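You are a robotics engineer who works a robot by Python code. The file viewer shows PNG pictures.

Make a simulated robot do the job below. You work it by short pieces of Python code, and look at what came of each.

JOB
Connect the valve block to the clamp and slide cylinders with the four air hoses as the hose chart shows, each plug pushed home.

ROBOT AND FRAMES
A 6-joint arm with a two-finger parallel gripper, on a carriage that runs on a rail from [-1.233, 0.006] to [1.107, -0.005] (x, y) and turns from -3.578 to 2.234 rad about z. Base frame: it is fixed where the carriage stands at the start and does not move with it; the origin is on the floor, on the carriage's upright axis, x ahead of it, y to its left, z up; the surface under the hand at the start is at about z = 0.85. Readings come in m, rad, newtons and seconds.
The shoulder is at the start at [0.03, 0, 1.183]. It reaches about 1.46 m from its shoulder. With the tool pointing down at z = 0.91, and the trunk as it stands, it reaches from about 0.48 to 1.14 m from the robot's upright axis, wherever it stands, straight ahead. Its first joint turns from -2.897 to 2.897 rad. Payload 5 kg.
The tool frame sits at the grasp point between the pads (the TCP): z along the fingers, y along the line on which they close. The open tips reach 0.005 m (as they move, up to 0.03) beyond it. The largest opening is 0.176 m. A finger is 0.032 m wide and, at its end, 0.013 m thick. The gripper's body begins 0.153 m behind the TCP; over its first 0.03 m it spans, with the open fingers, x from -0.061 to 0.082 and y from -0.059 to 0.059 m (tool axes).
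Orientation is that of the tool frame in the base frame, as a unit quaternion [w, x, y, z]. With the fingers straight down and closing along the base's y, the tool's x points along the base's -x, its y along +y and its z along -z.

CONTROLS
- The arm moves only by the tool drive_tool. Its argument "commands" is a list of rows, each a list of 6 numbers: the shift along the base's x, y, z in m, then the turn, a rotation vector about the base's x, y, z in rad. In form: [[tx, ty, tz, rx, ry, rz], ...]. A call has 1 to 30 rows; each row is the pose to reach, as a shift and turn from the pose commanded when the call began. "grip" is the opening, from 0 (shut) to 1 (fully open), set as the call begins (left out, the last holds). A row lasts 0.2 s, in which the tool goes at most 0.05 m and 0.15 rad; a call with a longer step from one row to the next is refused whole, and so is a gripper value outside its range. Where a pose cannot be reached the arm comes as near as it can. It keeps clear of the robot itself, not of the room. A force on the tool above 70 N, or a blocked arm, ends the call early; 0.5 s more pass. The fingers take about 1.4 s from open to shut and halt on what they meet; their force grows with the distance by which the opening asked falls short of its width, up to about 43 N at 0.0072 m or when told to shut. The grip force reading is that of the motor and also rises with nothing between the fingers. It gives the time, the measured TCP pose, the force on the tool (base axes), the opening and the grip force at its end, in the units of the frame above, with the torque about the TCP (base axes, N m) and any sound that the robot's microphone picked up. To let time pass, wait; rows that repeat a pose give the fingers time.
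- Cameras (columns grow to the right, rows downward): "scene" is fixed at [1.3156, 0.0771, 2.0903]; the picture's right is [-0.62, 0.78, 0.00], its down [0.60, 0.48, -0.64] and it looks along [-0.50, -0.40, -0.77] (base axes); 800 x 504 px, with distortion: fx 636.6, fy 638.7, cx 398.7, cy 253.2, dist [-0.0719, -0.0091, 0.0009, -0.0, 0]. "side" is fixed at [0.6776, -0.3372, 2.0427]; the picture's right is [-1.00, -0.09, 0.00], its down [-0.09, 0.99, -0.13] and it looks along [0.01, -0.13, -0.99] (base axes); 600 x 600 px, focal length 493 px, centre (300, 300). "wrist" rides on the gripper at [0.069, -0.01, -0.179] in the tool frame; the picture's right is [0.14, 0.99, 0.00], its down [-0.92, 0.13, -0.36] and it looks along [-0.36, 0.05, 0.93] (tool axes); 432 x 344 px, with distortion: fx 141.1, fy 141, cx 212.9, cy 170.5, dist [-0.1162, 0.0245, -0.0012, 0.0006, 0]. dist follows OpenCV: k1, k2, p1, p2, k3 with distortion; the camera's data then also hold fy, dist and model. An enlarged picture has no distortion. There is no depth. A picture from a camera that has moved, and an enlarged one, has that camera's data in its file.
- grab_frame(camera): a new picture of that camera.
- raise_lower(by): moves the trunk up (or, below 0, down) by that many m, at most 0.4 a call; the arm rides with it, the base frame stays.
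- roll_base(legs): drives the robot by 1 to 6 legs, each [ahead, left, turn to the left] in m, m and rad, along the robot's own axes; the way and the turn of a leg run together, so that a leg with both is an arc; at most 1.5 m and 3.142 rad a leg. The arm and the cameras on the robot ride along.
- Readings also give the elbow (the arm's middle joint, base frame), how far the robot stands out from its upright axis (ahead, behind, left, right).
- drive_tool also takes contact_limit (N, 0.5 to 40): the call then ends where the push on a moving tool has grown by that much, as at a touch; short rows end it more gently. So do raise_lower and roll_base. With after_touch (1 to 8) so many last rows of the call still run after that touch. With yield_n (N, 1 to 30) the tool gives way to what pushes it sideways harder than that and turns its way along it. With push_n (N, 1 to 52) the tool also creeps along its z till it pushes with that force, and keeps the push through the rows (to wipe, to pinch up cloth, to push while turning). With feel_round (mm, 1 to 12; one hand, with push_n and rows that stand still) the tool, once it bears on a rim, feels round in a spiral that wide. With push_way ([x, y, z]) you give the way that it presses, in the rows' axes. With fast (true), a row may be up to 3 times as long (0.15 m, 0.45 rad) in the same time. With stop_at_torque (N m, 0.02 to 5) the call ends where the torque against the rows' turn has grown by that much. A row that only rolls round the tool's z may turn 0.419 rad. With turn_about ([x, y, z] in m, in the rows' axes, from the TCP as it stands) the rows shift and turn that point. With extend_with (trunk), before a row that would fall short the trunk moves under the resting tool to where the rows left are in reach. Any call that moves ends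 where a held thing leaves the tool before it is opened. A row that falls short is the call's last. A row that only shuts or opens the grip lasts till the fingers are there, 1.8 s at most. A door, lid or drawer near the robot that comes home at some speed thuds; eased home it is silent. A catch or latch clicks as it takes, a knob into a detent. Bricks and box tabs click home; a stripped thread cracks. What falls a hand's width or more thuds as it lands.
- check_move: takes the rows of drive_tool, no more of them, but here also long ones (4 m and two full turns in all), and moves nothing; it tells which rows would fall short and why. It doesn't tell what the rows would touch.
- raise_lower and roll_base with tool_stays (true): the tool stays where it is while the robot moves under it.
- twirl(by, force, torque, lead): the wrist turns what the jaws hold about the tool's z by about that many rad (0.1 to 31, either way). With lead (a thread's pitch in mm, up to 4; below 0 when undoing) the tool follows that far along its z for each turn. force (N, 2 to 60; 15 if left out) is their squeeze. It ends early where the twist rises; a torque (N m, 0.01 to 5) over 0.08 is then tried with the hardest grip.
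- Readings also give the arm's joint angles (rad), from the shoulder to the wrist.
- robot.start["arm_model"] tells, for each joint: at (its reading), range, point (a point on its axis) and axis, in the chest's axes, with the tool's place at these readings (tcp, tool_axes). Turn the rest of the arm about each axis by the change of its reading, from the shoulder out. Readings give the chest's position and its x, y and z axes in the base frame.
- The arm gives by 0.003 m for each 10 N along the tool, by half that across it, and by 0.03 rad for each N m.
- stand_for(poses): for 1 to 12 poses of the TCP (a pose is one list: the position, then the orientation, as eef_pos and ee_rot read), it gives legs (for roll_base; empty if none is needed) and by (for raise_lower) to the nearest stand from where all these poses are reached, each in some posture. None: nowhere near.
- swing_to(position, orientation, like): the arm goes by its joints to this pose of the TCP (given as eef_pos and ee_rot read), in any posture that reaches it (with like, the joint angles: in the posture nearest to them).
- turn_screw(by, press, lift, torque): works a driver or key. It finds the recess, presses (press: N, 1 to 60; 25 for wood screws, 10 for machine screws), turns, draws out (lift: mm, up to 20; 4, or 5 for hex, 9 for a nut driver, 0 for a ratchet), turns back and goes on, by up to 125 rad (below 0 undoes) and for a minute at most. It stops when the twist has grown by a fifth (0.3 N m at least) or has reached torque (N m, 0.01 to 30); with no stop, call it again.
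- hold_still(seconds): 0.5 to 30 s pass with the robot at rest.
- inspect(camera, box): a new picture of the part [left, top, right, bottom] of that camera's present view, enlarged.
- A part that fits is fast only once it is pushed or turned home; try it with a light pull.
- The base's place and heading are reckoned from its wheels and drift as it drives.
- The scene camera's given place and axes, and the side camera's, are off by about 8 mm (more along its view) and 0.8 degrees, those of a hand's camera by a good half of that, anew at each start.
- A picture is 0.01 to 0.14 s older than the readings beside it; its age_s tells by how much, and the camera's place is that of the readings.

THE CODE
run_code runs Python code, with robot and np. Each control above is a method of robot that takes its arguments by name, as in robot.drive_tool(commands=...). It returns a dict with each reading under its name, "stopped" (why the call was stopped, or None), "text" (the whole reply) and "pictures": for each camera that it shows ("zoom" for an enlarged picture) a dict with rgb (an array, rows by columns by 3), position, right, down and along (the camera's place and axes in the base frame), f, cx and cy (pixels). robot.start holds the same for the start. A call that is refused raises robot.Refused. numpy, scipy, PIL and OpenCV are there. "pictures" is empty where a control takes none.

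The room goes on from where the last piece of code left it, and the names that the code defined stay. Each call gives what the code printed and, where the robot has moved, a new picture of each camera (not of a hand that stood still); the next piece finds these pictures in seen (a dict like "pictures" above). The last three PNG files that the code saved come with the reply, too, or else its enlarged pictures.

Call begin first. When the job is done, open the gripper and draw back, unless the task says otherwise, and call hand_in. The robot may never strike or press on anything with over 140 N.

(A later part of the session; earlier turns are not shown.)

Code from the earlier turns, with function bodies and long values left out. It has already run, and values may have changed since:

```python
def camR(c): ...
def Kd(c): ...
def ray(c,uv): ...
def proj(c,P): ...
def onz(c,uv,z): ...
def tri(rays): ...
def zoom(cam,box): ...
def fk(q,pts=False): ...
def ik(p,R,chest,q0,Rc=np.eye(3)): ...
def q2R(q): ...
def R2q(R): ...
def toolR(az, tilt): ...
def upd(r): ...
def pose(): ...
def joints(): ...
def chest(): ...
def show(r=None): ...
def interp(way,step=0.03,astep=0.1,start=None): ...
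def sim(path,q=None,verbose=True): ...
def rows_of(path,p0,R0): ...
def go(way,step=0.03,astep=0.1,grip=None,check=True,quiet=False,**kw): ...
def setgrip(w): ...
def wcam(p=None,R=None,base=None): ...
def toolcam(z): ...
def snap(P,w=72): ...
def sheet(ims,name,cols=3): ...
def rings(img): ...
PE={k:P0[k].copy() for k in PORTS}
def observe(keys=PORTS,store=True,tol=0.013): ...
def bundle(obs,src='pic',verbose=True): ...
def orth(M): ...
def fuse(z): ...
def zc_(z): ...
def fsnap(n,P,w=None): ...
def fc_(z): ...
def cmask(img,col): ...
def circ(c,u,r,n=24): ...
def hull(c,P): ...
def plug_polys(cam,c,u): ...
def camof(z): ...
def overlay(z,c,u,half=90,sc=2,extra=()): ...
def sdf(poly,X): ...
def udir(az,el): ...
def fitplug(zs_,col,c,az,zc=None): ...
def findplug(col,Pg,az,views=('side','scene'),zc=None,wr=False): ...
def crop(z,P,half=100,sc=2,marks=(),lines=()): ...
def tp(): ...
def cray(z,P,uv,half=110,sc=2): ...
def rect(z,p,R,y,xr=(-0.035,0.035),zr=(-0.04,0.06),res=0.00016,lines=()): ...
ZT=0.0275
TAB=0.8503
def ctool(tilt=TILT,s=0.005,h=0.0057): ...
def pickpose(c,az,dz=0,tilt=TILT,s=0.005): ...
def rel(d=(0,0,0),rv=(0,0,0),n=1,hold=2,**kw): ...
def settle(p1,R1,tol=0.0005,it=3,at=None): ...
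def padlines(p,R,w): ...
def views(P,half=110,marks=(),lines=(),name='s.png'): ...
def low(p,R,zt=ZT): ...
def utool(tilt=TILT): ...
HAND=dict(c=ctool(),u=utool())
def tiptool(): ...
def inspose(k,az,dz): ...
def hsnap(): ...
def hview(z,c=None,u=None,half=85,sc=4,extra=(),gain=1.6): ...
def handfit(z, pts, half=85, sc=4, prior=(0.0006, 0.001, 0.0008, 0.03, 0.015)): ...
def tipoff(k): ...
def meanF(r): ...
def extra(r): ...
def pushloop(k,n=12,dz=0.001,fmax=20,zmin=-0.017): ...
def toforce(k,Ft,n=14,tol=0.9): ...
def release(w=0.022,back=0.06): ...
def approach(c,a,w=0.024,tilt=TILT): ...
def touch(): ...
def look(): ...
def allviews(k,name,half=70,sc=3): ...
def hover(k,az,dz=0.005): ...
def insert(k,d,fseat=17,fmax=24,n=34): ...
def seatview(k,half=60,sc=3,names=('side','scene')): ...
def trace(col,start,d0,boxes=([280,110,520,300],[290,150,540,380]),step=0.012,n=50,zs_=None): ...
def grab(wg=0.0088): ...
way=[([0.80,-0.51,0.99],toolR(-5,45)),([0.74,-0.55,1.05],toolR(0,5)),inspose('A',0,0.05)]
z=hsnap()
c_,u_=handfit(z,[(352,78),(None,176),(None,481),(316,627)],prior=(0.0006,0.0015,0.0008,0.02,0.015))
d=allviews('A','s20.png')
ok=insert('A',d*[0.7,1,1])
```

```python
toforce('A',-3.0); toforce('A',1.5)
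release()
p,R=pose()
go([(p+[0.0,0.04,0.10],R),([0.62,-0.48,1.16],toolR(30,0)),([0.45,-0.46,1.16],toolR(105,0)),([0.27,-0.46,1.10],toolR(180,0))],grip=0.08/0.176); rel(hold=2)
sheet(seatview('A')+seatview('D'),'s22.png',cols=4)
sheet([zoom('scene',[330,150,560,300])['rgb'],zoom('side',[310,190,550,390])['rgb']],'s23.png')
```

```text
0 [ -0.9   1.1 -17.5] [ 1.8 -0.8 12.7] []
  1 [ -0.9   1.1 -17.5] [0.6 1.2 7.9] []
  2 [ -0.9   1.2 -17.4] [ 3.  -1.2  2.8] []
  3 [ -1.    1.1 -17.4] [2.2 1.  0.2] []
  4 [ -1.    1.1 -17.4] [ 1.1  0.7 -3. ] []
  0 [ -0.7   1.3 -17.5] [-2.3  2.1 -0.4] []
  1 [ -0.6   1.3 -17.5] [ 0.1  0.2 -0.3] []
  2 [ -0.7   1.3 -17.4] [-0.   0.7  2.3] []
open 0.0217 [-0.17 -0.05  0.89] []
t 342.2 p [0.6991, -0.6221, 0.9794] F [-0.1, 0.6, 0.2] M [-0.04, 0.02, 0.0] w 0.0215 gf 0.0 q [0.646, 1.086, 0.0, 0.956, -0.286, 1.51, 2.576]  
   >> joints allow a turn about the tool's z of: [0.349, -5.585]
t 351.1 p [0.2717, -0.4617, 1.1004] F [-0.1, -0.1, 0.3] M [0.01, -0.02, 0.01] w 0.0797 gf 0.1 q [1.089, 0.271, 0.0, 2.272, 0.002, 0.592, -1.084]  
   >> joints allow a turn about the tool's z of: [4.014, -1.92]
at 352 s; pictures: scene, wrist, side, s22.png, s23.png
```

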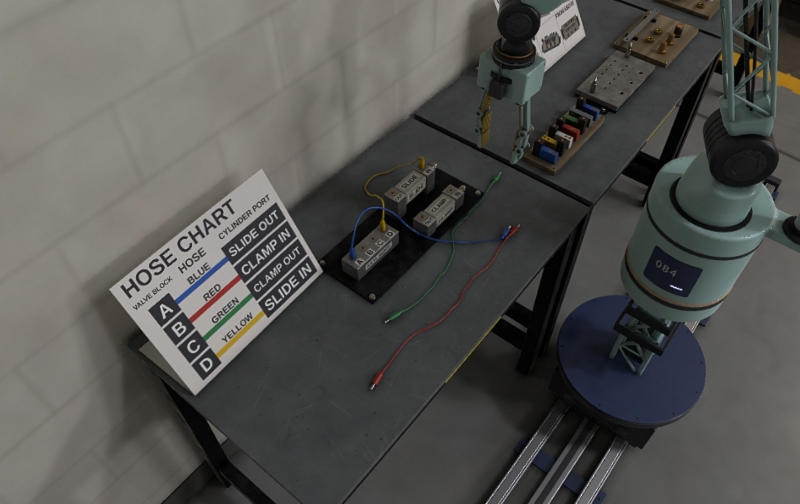

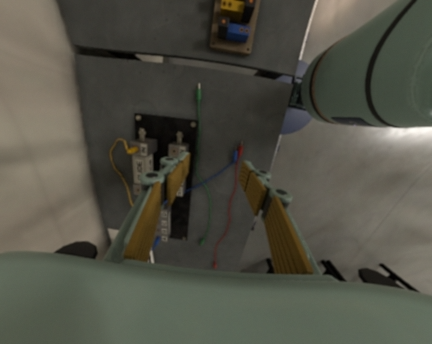

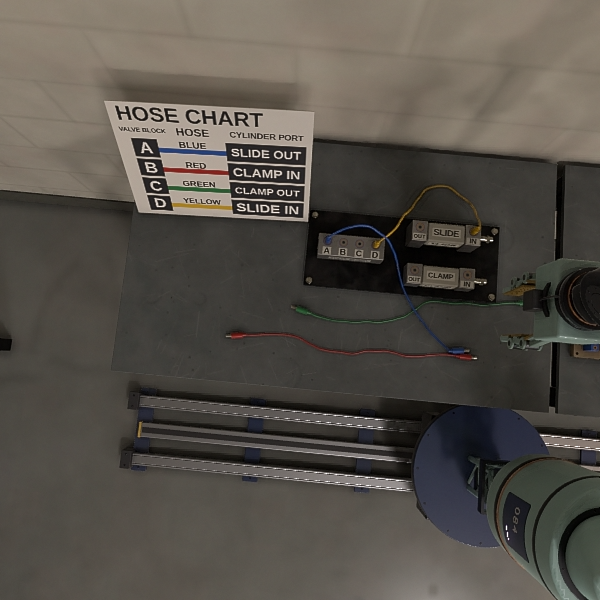

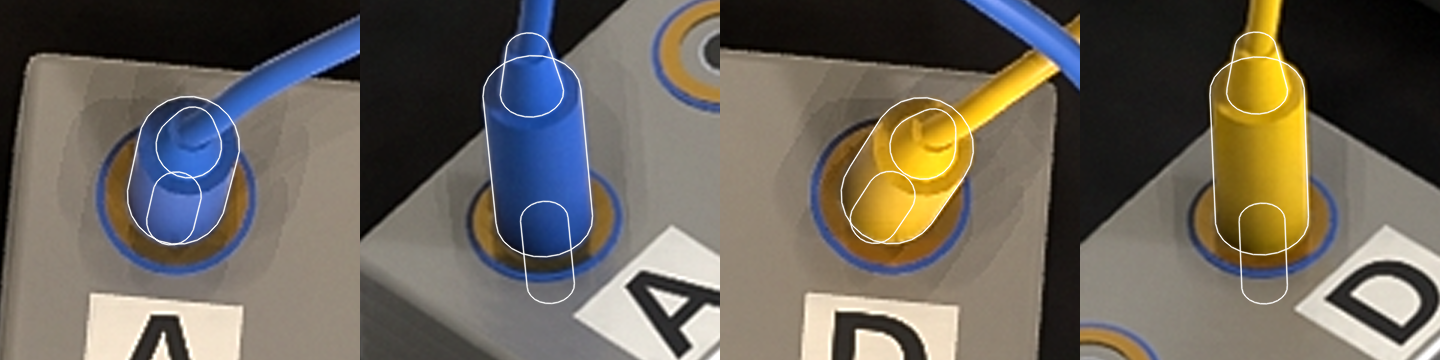

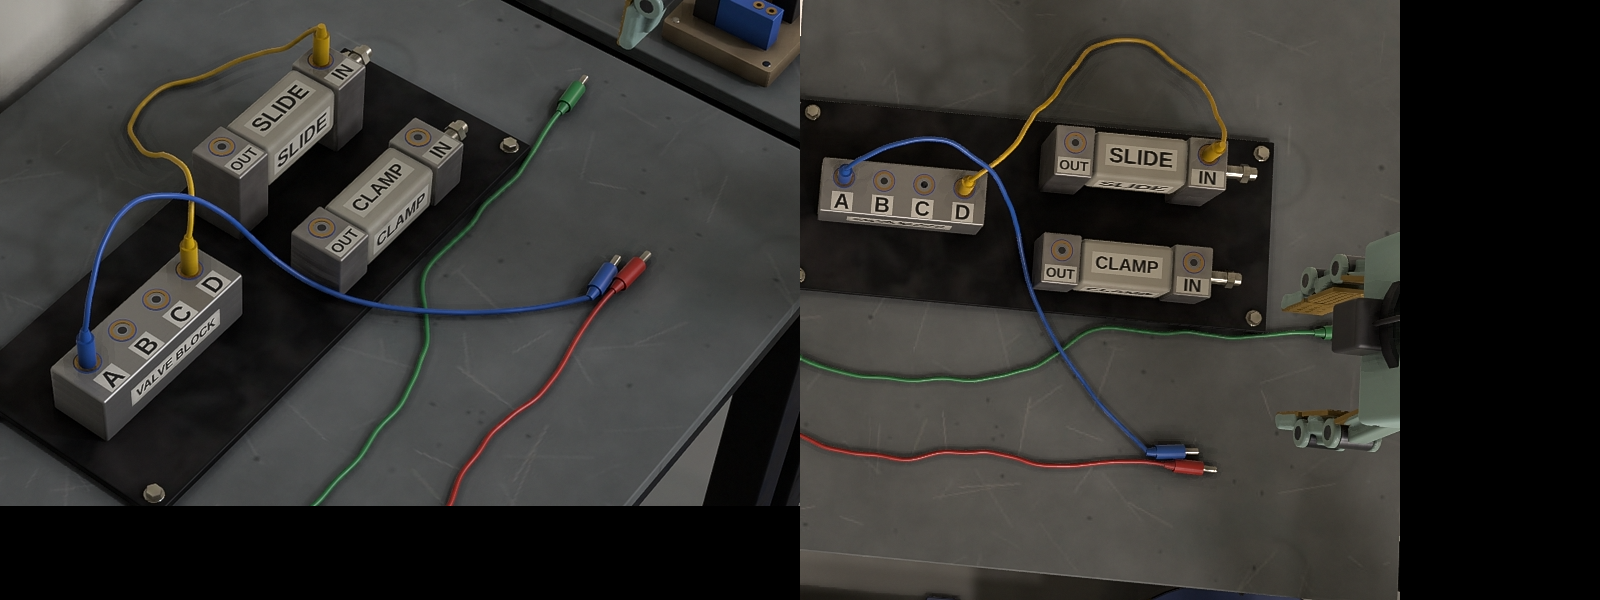

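```python
def hosey(col,x,y0,z=0.8525,n='side'):
    zz_=fsnap(n,np.array([x,y0,z])); m=cmask(zz_['rgb'],col); ys=np.arange(y0-0.05,y0+0.05,0.0004)
    uv=proj(camof(zz_),np.c_[np.full(len(ys),x),ys,np.full(len(ys),z)]).round().astype(int)
    ok=(uv>=0).all(1)&(uv[:,0]<m.shape[1])&(uv[:,1]<m.shape[0]); w=m[uv[ok,1],uv[ok,0]]
    return float((w*ys[ok]).sum()/w.sum()) if w.sum()>1 else None
for x in(0.31,0.325,0.34,0.355,0.37): print(x,hosey('red',x,-0.39),hosey('blue',x,-0.43))
xf=0.345; yf=hosey('red',xf,-0.39); Rn=toolR(180,0)
way=[([xf,yf,0.93],Rn)]; sim(interp(way)); print(robot.check_move(commands=rows_of(way+[([xf,yf+0.045,0.879],Rn)],*pose()))['text'])
go(way,grip=0.016/0.176)
go([([xf,yf,0.888],Rn)],step=0.006,contact_limit=3,quiet=True); settle([xf,yf,0.888],Rn,tol=0.001,it=1)
r=rel((0,0,-0.014),n=14,hold=0,contact_limit=2.5); print(r['stopped']); r=rel((0,0,0.001),hold=3); show(r)
views(np.array([xf,yf,0.853]),half=150,name='s24.png');
```

```text
0.31 -0.3817721518987325 -0.39250224321133165
0.325 -0.38207985611510625 -0.3955303834808236
0.34 -0.3809043478260852 -0.40805073170731493
0.355 -0.37921222410865707 -0.4208299065420544
0.37 -0.3763161971830968 -0.43478784370477436
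sim n 7 err 0.0 jump 0.06 end [ 0.88  0.53  0.    2.44  0.    0.17 -0.88] min|j6| 0.17 lo [ 0.88  0.3   0.    2.3  -0.01  0.17 -1.04] hi [ 1.06  0.53  0.    2.44  0.    0.53 -0.88]
every row is in reach
t 353.6 p [0.3408, -0.3777, 0.9272] F [-0.4, 0.3, -0.6] M [-0.08, -0.1, -0.01] w 0.0165 gf 0.1 q [0.878, 0.538, 0.0, 2.442, -0.04, 0.169, -0.836]  
   >> joints allow a turn about the tool's z of: [3.84, -2.094]
settled 1 [ 0.4  0.8 -0.4] [-0.007  0.003 -0.008]
stopped in row 9: the force on the tool changed by as much as was asked; the commanded pose now lies on the row's line, as far along as the tool got
t 360.0 p [0.3445, -0.3812, 0.8831] F [-0.6, -0.4, 0.9] M [-0.01, 0.01, -0.01] w 0.0165 gf 0.1 q [0.885, 0.628, 0.0, 2.445, 0.096, 0.072, -0.988]  
   >> mean force: [0.27, -0.13, 0.41]
   >> joints allow a turn about the tool's z of: [4.189, -2.094]
at 360 s; pictures: scene, wrist, side, s24.png
```

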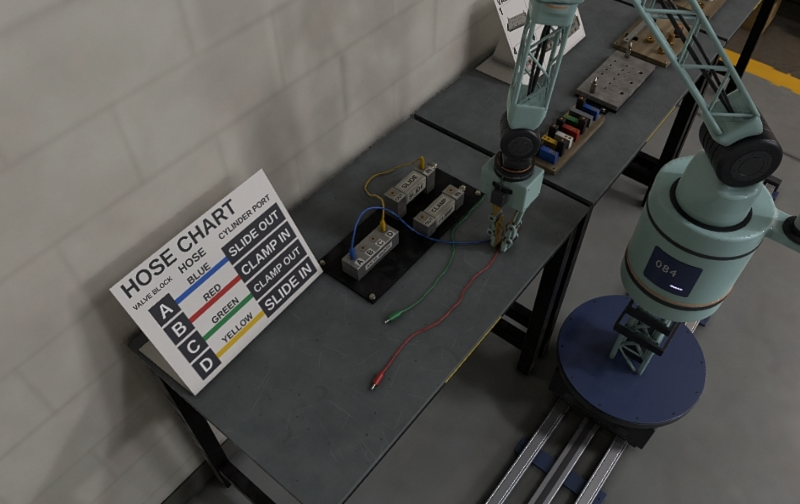

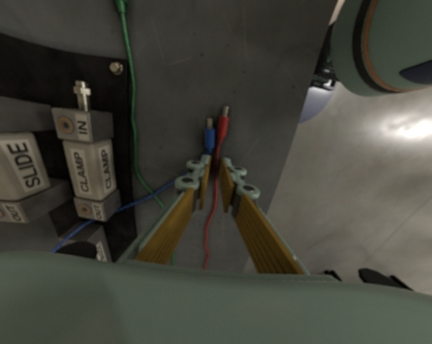

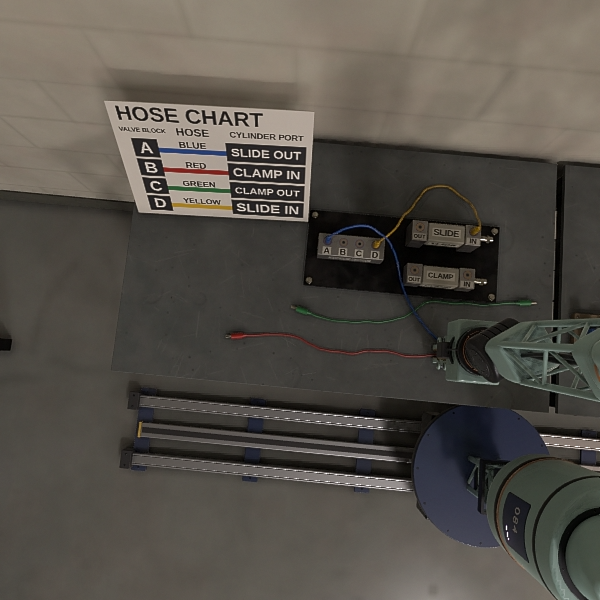

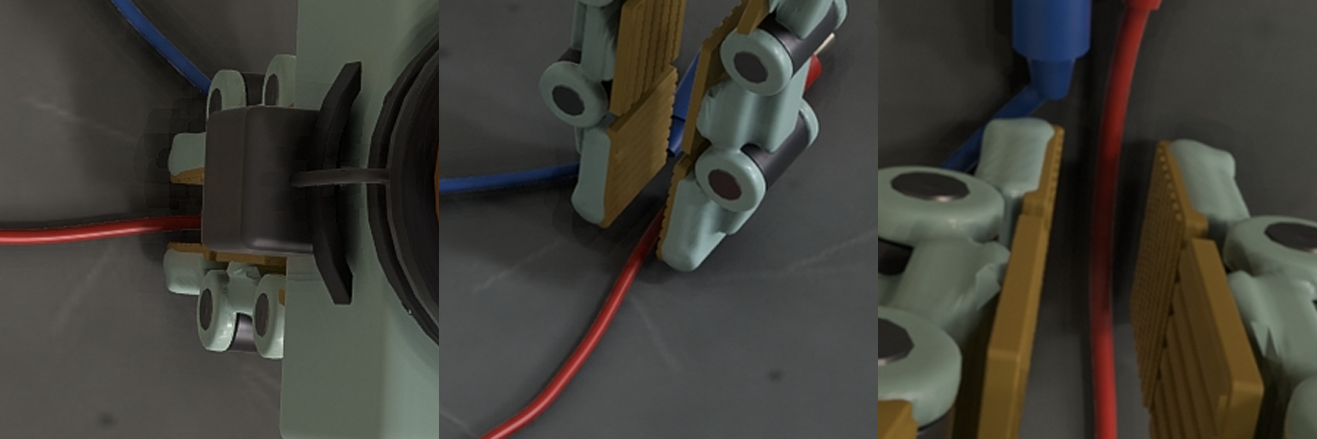

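```python
Rn=toolR(180,18); corner=np.array([-0.016,0,ZT])
def atcorner(P): return (np.array(P)-Rn@corner,Rn)
xf=0.372; yf=-0.377
rel((0,0,0.01),n=2,hold=0)
way=[atcorner([xf,yf,TAB+0.012])]; sim(interp(way+[atcorner([xf+0.005,yf+0.045,TAB+0.001])]))
go(way,step=0.008,astep=0.05,grip=0.014/0.176); settle(*way[0],tol=0.001,it=1)
r=rel((0,0,-0.016),n=16,hold=0,contact_limit=2.5); print(r['stopped']); r=rel((0,0,0.0008),hold=3); p,R=tp(); print('corner',p+R@corner)
views(np.array([xf-0.015,yf,0.853]),half=150,name='s25.png');
```

```text
sim n 6 err 0.0 jump 0.42 end [ 0.64  0.68  0.    2.32 -0.46  0.43 -0.2 ] min|j6| 0.18 lo [ 0.64  0.62  0.    2.27 -0.46  0.18 -0.54] hi [ 0.84  0.68  0.    2.4  -0.3   0.48 -0.2 ]
t 363.2 p [0.3669, -0.3795, 0.8948] F [-0.8, 0.1, -0.2] M [-0.01, -0.07, -0.04] w 0.0143 gf 0.0 q [0.712, 0.67, 0.0, 2.267, -0.45, 0.482, -0.276]  
   >> joints allow a turn about the tool's z of: [3.316, -2.618]
settled 1 [ 0.7 -0.5  1. ] [0.005 0.005 0.005]
stopped in row 14: the force on the tool changed by as much as was asked; the commanded pose now lies on the row's line, as far along as the tool got
corner [ 0.3697 -0.3757  0.8499]
at 369 s; pictures: scene, wrist, side, s25.png
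```

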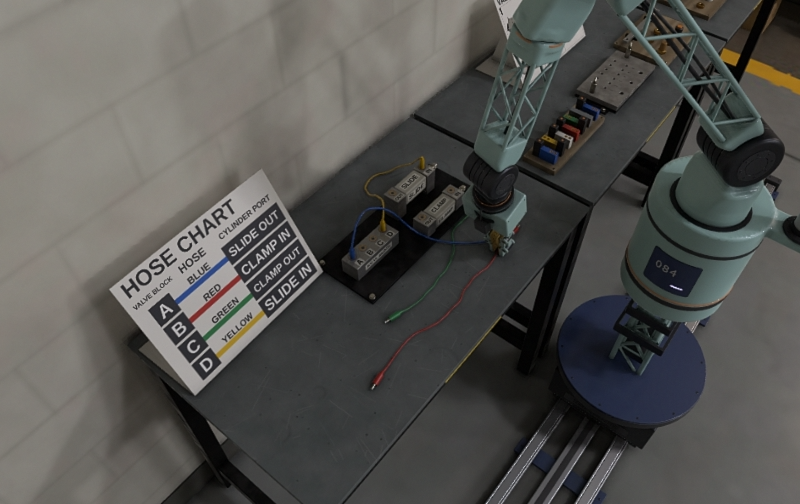

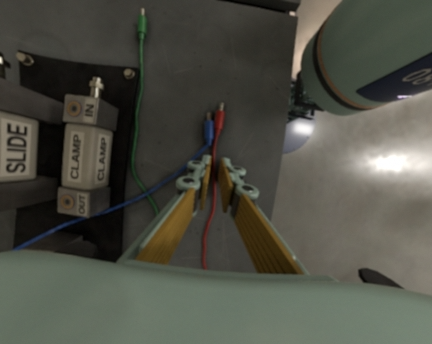

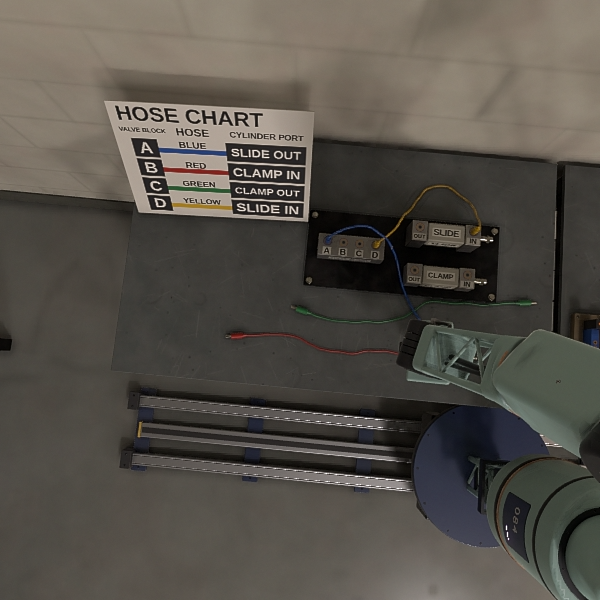

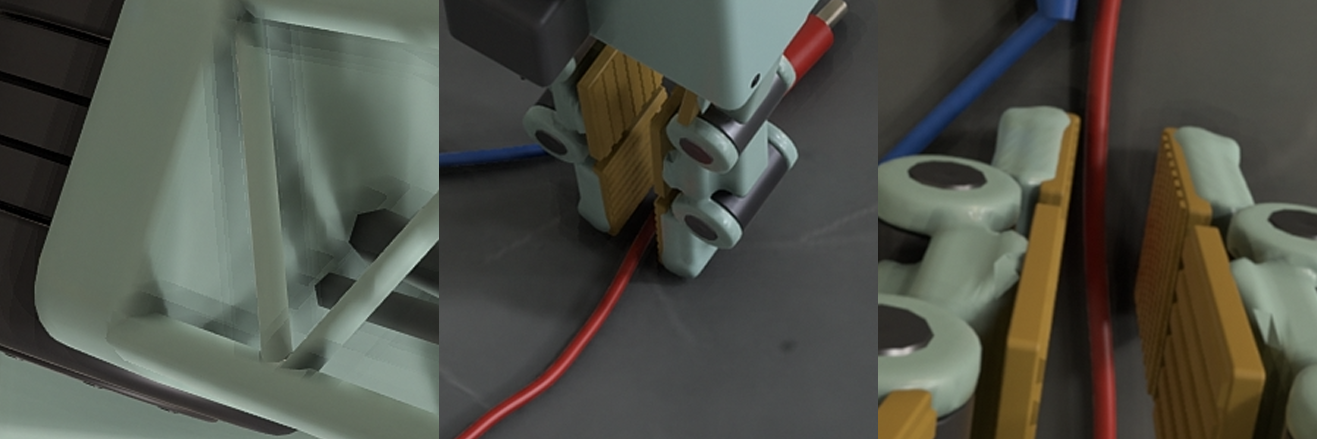

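```python
upd(robot.drive_tool(commands=[[0]*6]*3,grip=0.0065/0.176))
r=rel((0.004,0.05,0.0003),n=14,hold=2,contact_limit=5); show(r)
i1=zoom('wrist',[140,70,300,197])['rgb']
upd(robot.drive_tool(commands=[[0]*6]*3,grip=0.016/0.176))
r=rel((0,0,0.04),n=5,hold=0)
go([([0.30,-0.44,1.02],toolR(180,15))],grip=0.08/0.176); rel(hold=2)
sheet([i1,zoom('scene',[440,170,590,264])['rgb']],'s26.png')
```

```text
t 372.9 p [0.3676, -0.3241, 0.8842] F [0.5, -0.9, 3.2] M [-0.05, -0.07, 0.0] w 0.0069 gf 0.0 q [0.635, 0.675, 0.0, 2.34, -0.476, 0.415, -0.166]  
   >> mean force: [-0.25, -0.5, 3.07]
   >> joints allow a turn about the tool's z of: [3.142, -2.793]
t 377.3 p [0.3026, -0.4435, 1.0189] F [-0.6, 0.3, -0.5] M [0.01, -0.01, -0.01] w 0.0798 gf 0.1 q [0.897, 0.459, 0.0, 2.236, -0.326, 0.646, -0.616]  
   >> joints allow a turn about the tool's z of: [3.491, -2.269]
at 378 s; pictures: scene, wrist, side, s26.png
```

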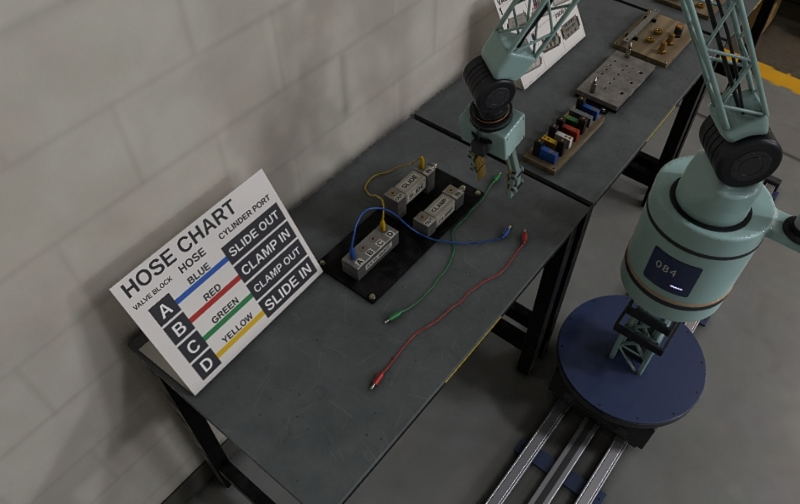

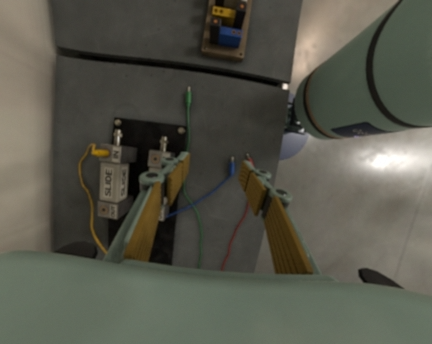

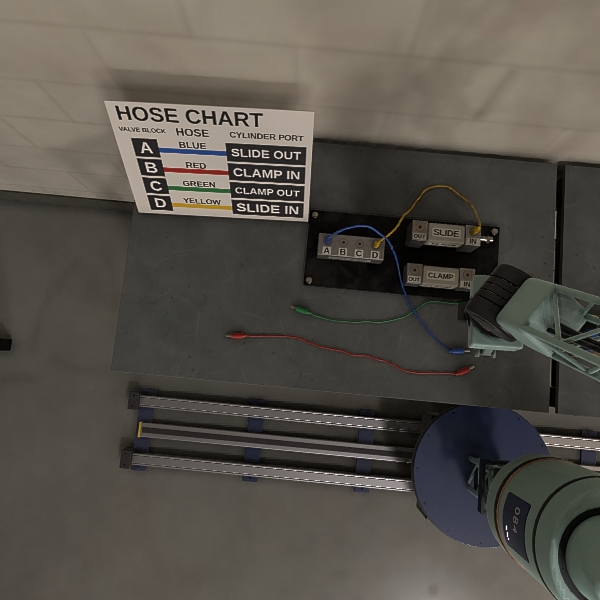

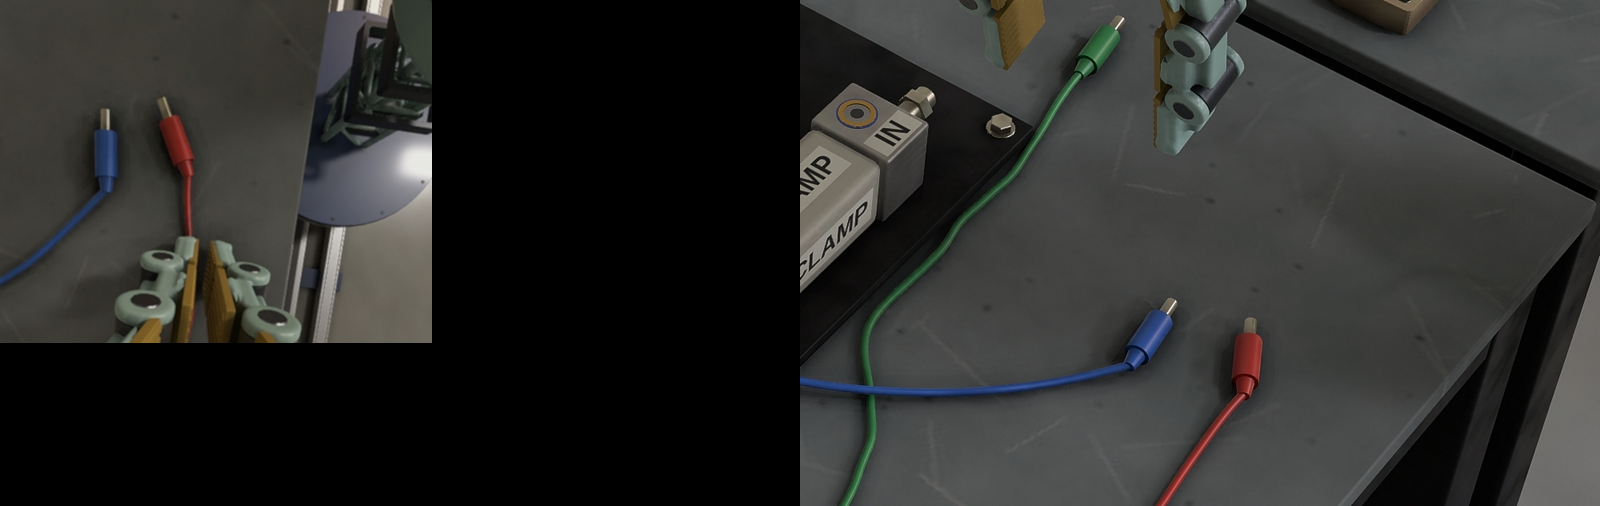

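```python
cr,ar,im1=findplug('red',np.array([0.288,-0.352,0.857]),203,views=('scene','side'),zc=0.8568)
c,a,im2=findplug('blue',np.array([0.298,-0.396,0.857]),182,views=('scene',),zc=0.8568,wr=True)
sheet(im1+im2,'s27.png',cols=4)
way=[pickpose(c,a,0.13,tilt=45),pickpose(c,a,0.07),pickpose(c,a,0.0)]
sim(interp(way)); print(robot.check_move(commands=rows_of(way,*pose()))['text'])
go(way[:2],grip=0.022/0.176)
approach(c,a,w=0.022); p,R=touch(); print('plug in tool',R.T@(c-p),ctool())
views(c,marks=[c],name='s28.png');
```

```text
red [ 0.284  -0.347   0.8569] [-0.8994 -0.4371 -0.0001] az 205.9
blue [ 0.3011 -0.3922  0.8571] [-0.9938 -0.0999 -0.0487] az 185.7
sim n 13 err 0.0 jump 0.09 end [ 0.55  1.01  0.    1.98 -0.61  1.22 -0.1 ] min|j6| 0.72 lo [ 0.55  0.48  0.    1.98 -0.61  0.72 -0.51] hi [ 0.84  1.01  0.    2.22 -0.41  1.29 -0.1 ]
every row is in reach
t 380.4 p [0.3193, -0.3894, 0.95] F [-0.1, 0.6, 0.0] M [-0.01, -0.06, 0.06] w 0.0217 gf 0.0 q [0.552, 0.906, 0.0, 2.011, -0.597, 1.286, -0.14]  
   >> joints allow a turn about the tool's z of: [3.142, -2.793]
settled 2 [ 1.3 -0.8  0.3] [ 0.001  0.001 -0.005]
stopped in row 14: the force on the tool changed by as much as was asked; the commanded pose now lies on the row's line, as far along as the tool got
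corner z 0.8497 [-0.25 -0.17  0.63]
plug in tool [-0.0078 -0.      0.028 ] [-0.0087  0.      0.0294]
at 390 s; pictures: scene, wrist, side, s27.png, s28.png
```

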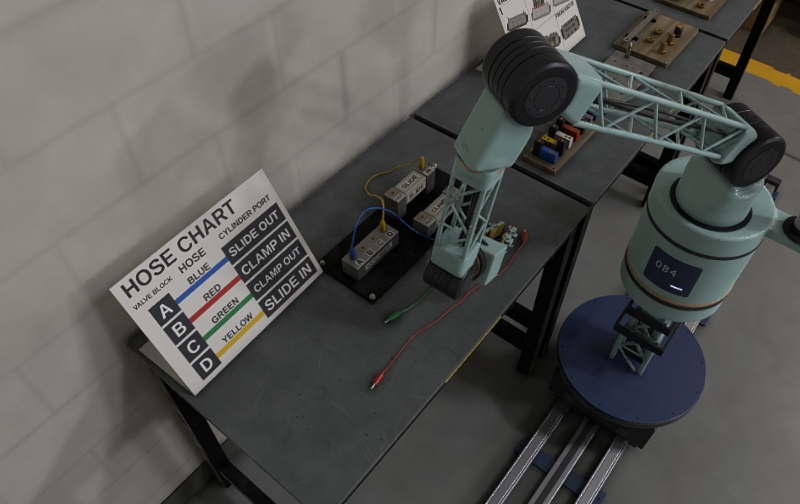

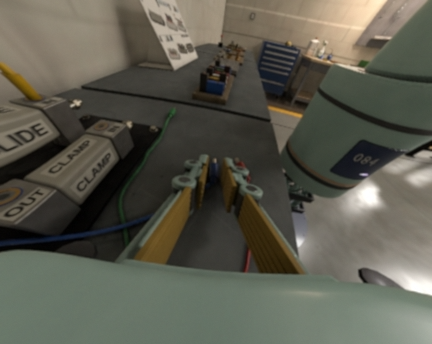

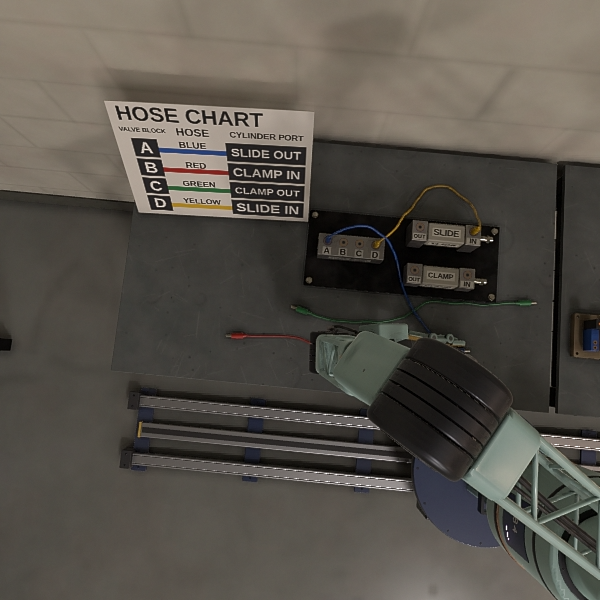

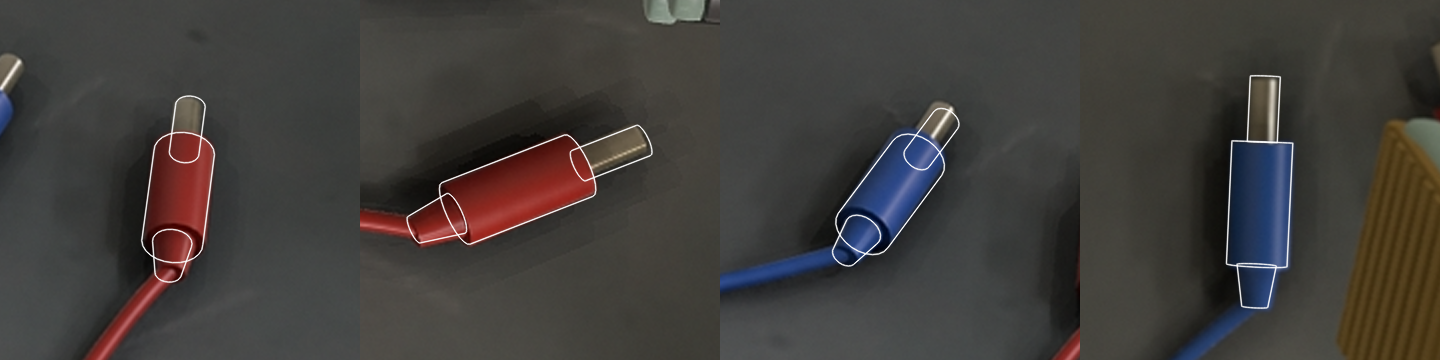

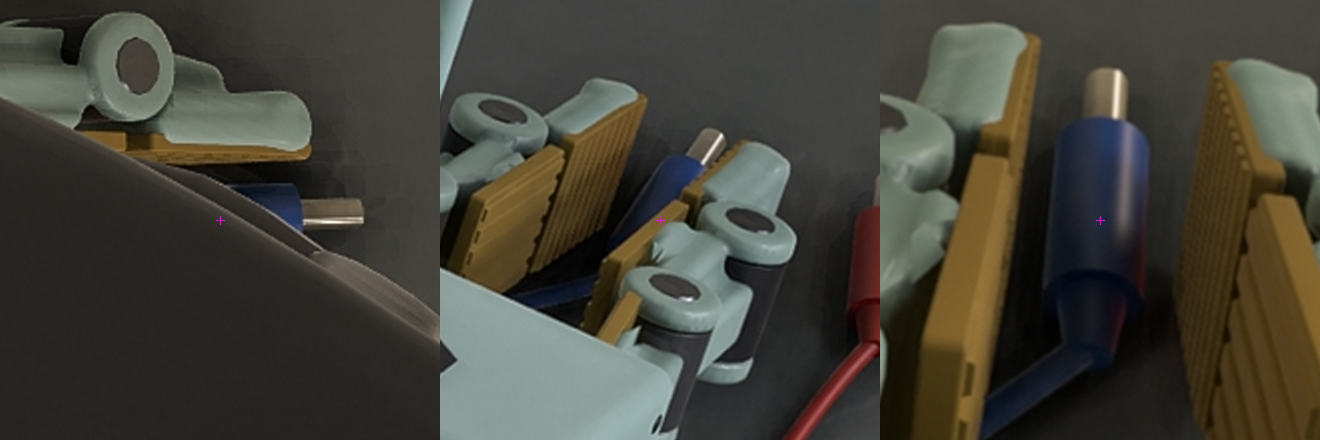

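```python
assert grab()
way=[([0.35,-0.42,1.03],toolR(185,45)),([0.42,-0.52,1.25],toolR(182,10)),([0.51,-0.66,1.34],toolR(180,-10)),([0.58,-0.785,1.31],toolR(180,-15))]
sim(interp(way)); go(way,step=0.015,astep=0.06); rel(hold=3)
i1=look()
way=[([0.58,-0.79,1.05],toolR(180,-20))]
sim(interp(way)); go(way,step=0.012,astep=0.06); rel(hold=4)
sheet(i1+look(),'s29.png',cols=2)
```

```text
grab 0.0128 18.0 [-0.05 -0.01 -0.04] []
lift 0.0128 17.9 [-0.05 -0.36 -0.08] []
lift 0.0128 18.1 [-0.46  0.09  0.03] []
sim n 26 err 0.0 jump 0.08 end [ 1.04  0.67  0.    1.06  0.23  1.28 -1.09] min|j6| 1.13 lo [ 0.56  0.34  0.    1.06 -0.6   1.13 -1.09] hi [ 1.04  0.91  0.    2.02  0.23  1.28 -0.15]
t 408.0 p [0.5794, -0.7861, 1.3098] F [-0.6, -0.2, -1.4] M [0.03, -0.06, 0.03] w 0.0128 gf 18.4 q [1.042, 0.675, 0.0, 1.056, 0.243, 1.283, -1.093]  
   >> joints allow a turn about the tool's z of: [4.014, -1.92]
sim n 9 err 0.0 jump 0.06 end [ 1.07  0.8   0.    1.4   0.43  0.81 -1.34] min|j6| 0.81 lo [ 1.04  0.68  0.    1.12  0.26  0.81 -1.34] hi [ 1.07  0.8   0.    1.4   0.43  1.22 -1.11]
t 413.9 p [0.5788, -0.7923, 1.0508] F [0.2, -0.2, 0.2] M [0.0, -0.02, -0.02] w 0.0128 gf 18.1 q [1.066, 0.799, 0.0, 1.398, 0.415, 0.817, -1.339]  
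   >> joints allow a turn about the tool's z of: [4.363, -1.571]
at 415 s; pictures: scene, wrist, side, s29.png
```

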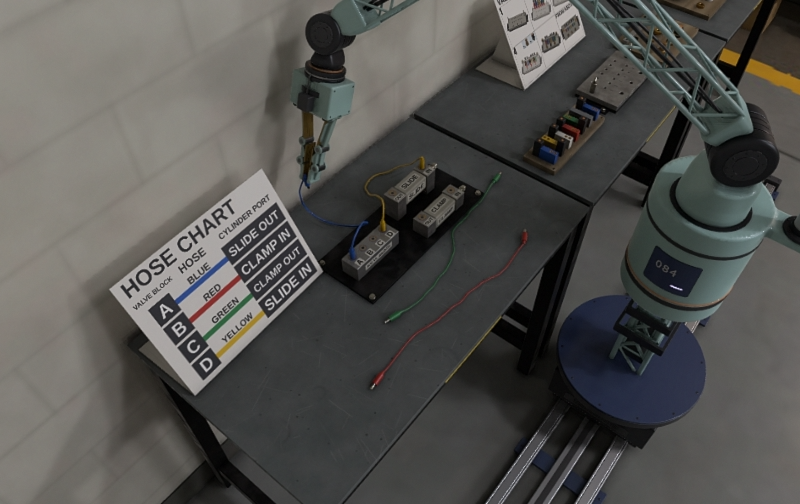

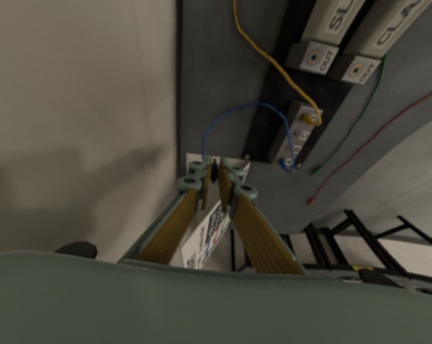

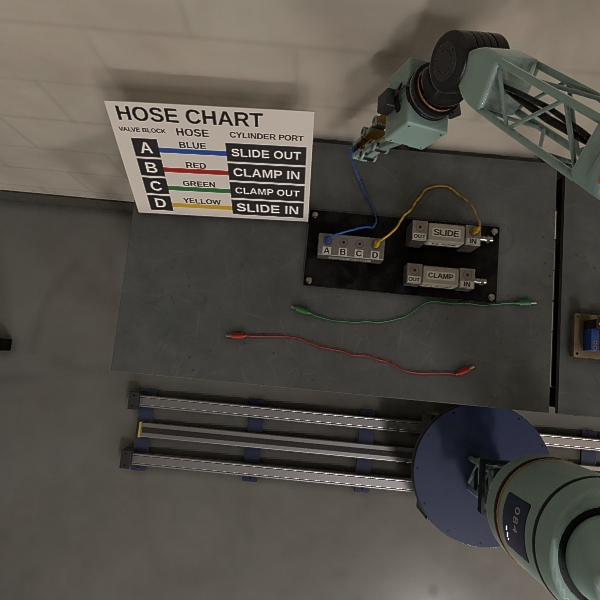

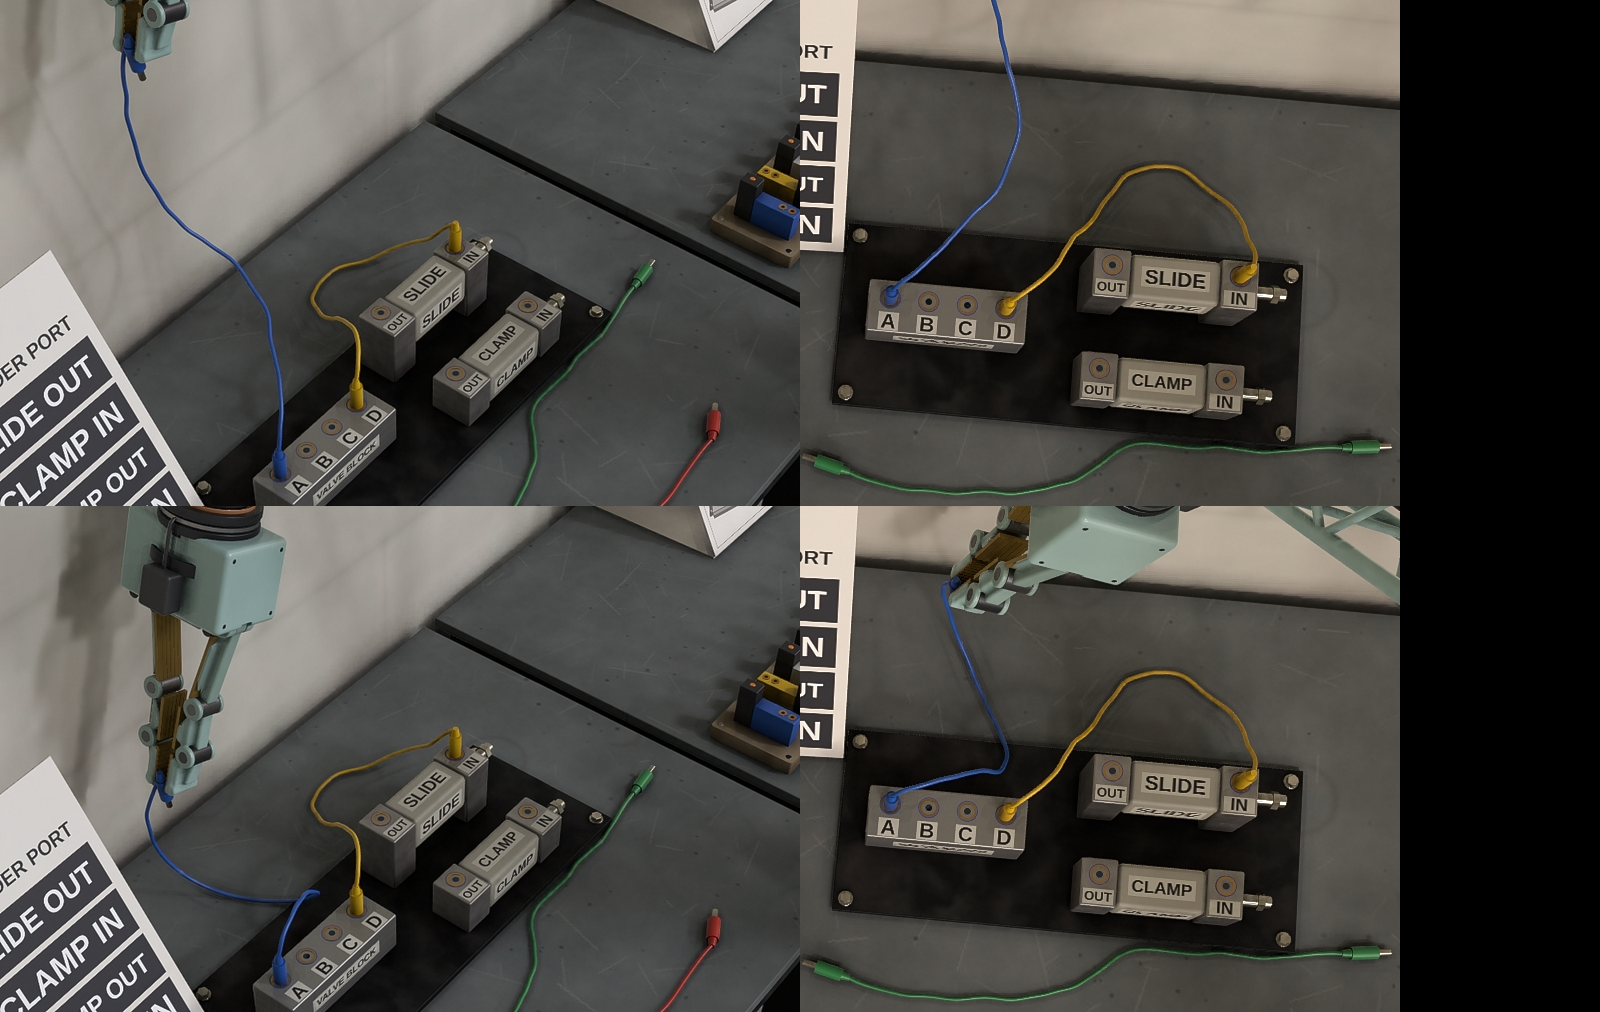

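```python
way=[([0.52,-0.79,1.01],toolR(180,-25)),([0.41,-0.78,1.02],toolR(180,-27)),inspose('SO',180,0.04)]
sim(interp(way)); go(way,step=0.012,astep=0.06); rel(hold=3)
sheet(look(),'s30.png',cols=2)
z=hsnap(); sheet(hview(z,gain=2.0),'s31.png')
```

```text
sim n 11 err 0.0 jump 0.1 end [ 1.25  0.62  0.    1.95  0.87  0.6  -1.99] min|j6| 0.6 lo [ 1.1   0.62  0.    1.45  0.48  0.6  -1.99] hi [ 1.29  0.8   0.    1.95  0.87  0.78 -1.42]
t 420.8 p [0.4051, -0.6686, 1.0207] F [0.1, 0.6, 0.8] M [-0.01, 0.02, 0.0] w 0.0128 gf 17.9 q [1.248, 0.613, 0.0, 1.957, 0.878, 0.595, -1.995]  
   >> joints allow a turn about the tool's z of: [4.887, -0.873]
at 422 s; pictures: scene, wrist, side, s30.png, s31.png
```

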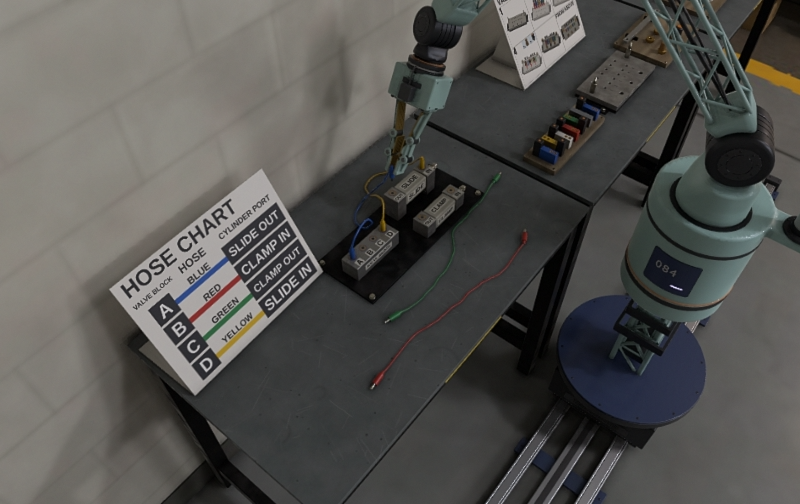

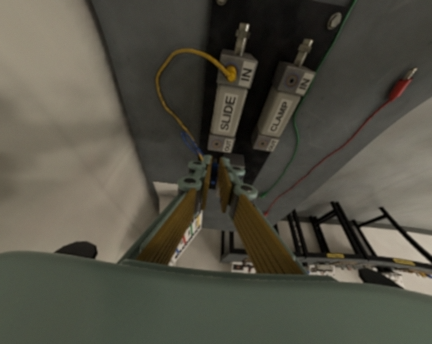

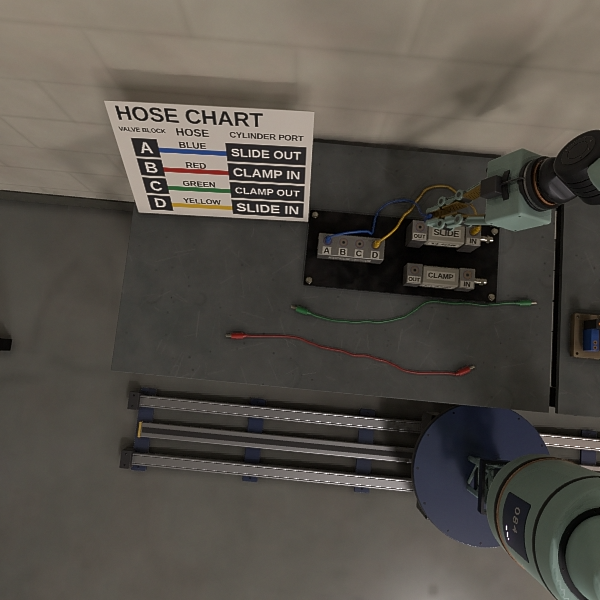

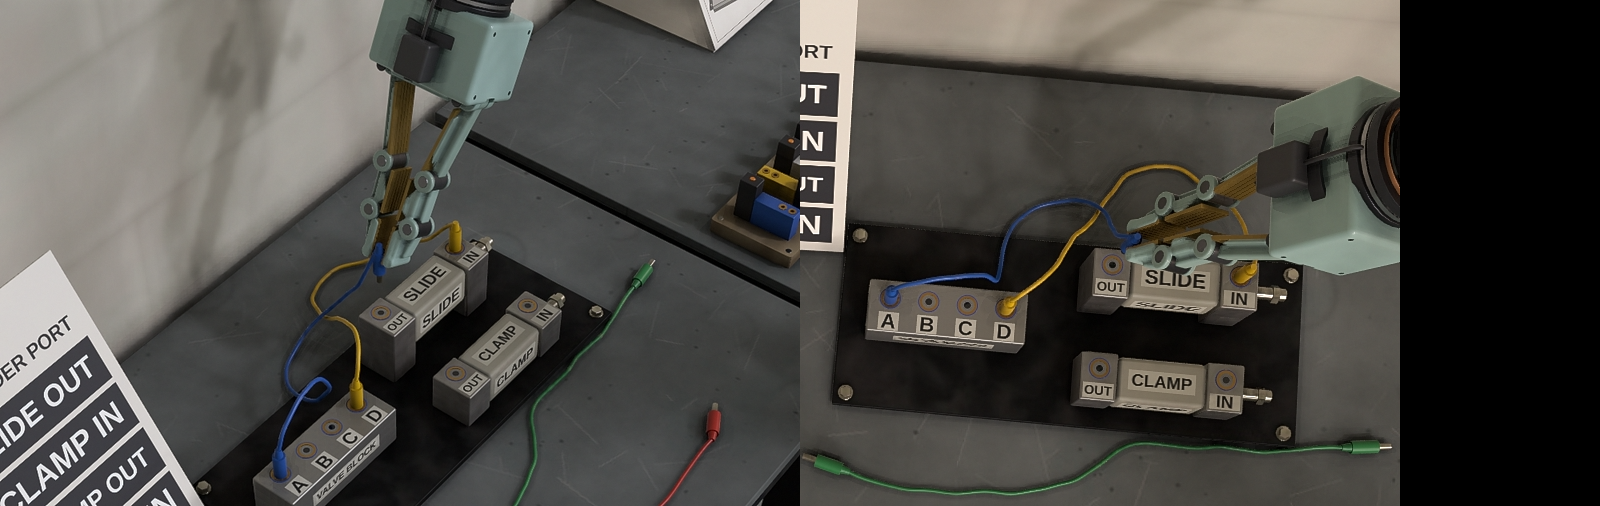

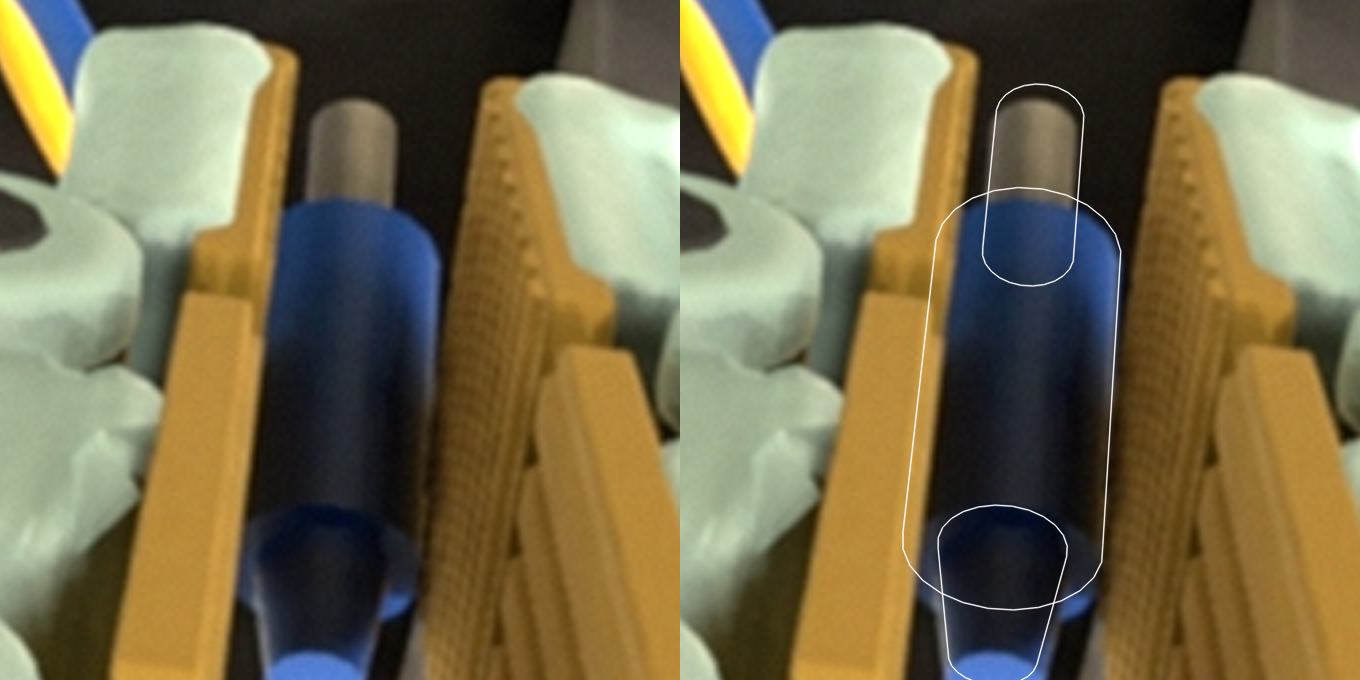

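```python
c_,u_=handfit(z,[(353,98),(None,198),(None,504),(315,653)],prior=(0.0006,0.0015,0.0008,0.02,0.015)); print(c_,u_)
HAND.update(c=c_,u=u_)
def insert(k,d,fseat=17,fmax=24,n=36):
    rel((-d[0],-d[1],-0.001),hold=2)
    r=rel((0,0,-0.008),n=8,hold=0,contact_limit=3); r=rel(hold=3); F=meanF(r); snapd=False; hard=False
    p,R=pose(); print('first',((p+R@tiptool()-PE[k])*1000).round(1),F.round(1))
    for i in range(n):
        lat=np.clip(F[:2]*0.00015,-0.0006,0.0006)
        r=rel((lat[0],lat[1],-0.001),hold=3); F=meanF(r); p,R=pose(); d=p+R@tiptool()-PE[k]; ex=extra(r)
        print(i,(d*1000).round(1),F.round(1),r['width'],ex)
        if any('snap' in e or 'click' in e for e in ex): snapd=True
        if (snapd and F[2]>fseat) or F[2]>fmax or r['stopped'] or d[2]<-0.0168 or r['width']<0.012: break
        if d[2]>-0.004 and F[2]>7: print('on rim?'); break
        if not hard and d[2]<-0.0065:
            r=rel(hold=3,grip=0.0055/0.176); hard=True; F=meanF(r); print('  squeeze',r['width'],r['grasp_force'],extra(r))
    return snapd
hover('SO',180); d=allviews('SO','s32.png')
```

```text
handfit [-0.0001 -0.0015 -0.      0.0125 -0.0131] [-0.7  0.2  1.4 -0.7 -0.1 -0.2 -0.1 -1.  -0.   0.6 -0.9]
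[-0.0086 -0.0002  0.0287] [ 0.465  -0.0131  0.8852]
settled 0 [-0.4 -0.3 -0.2] [0.002 0.001 0.006]
tip-port mm [0.4 0.3 5.2] axis [ 0.001 -0.015 -1.   ]
at 425 s; pictures: scene, wrist, side, s32.png
```

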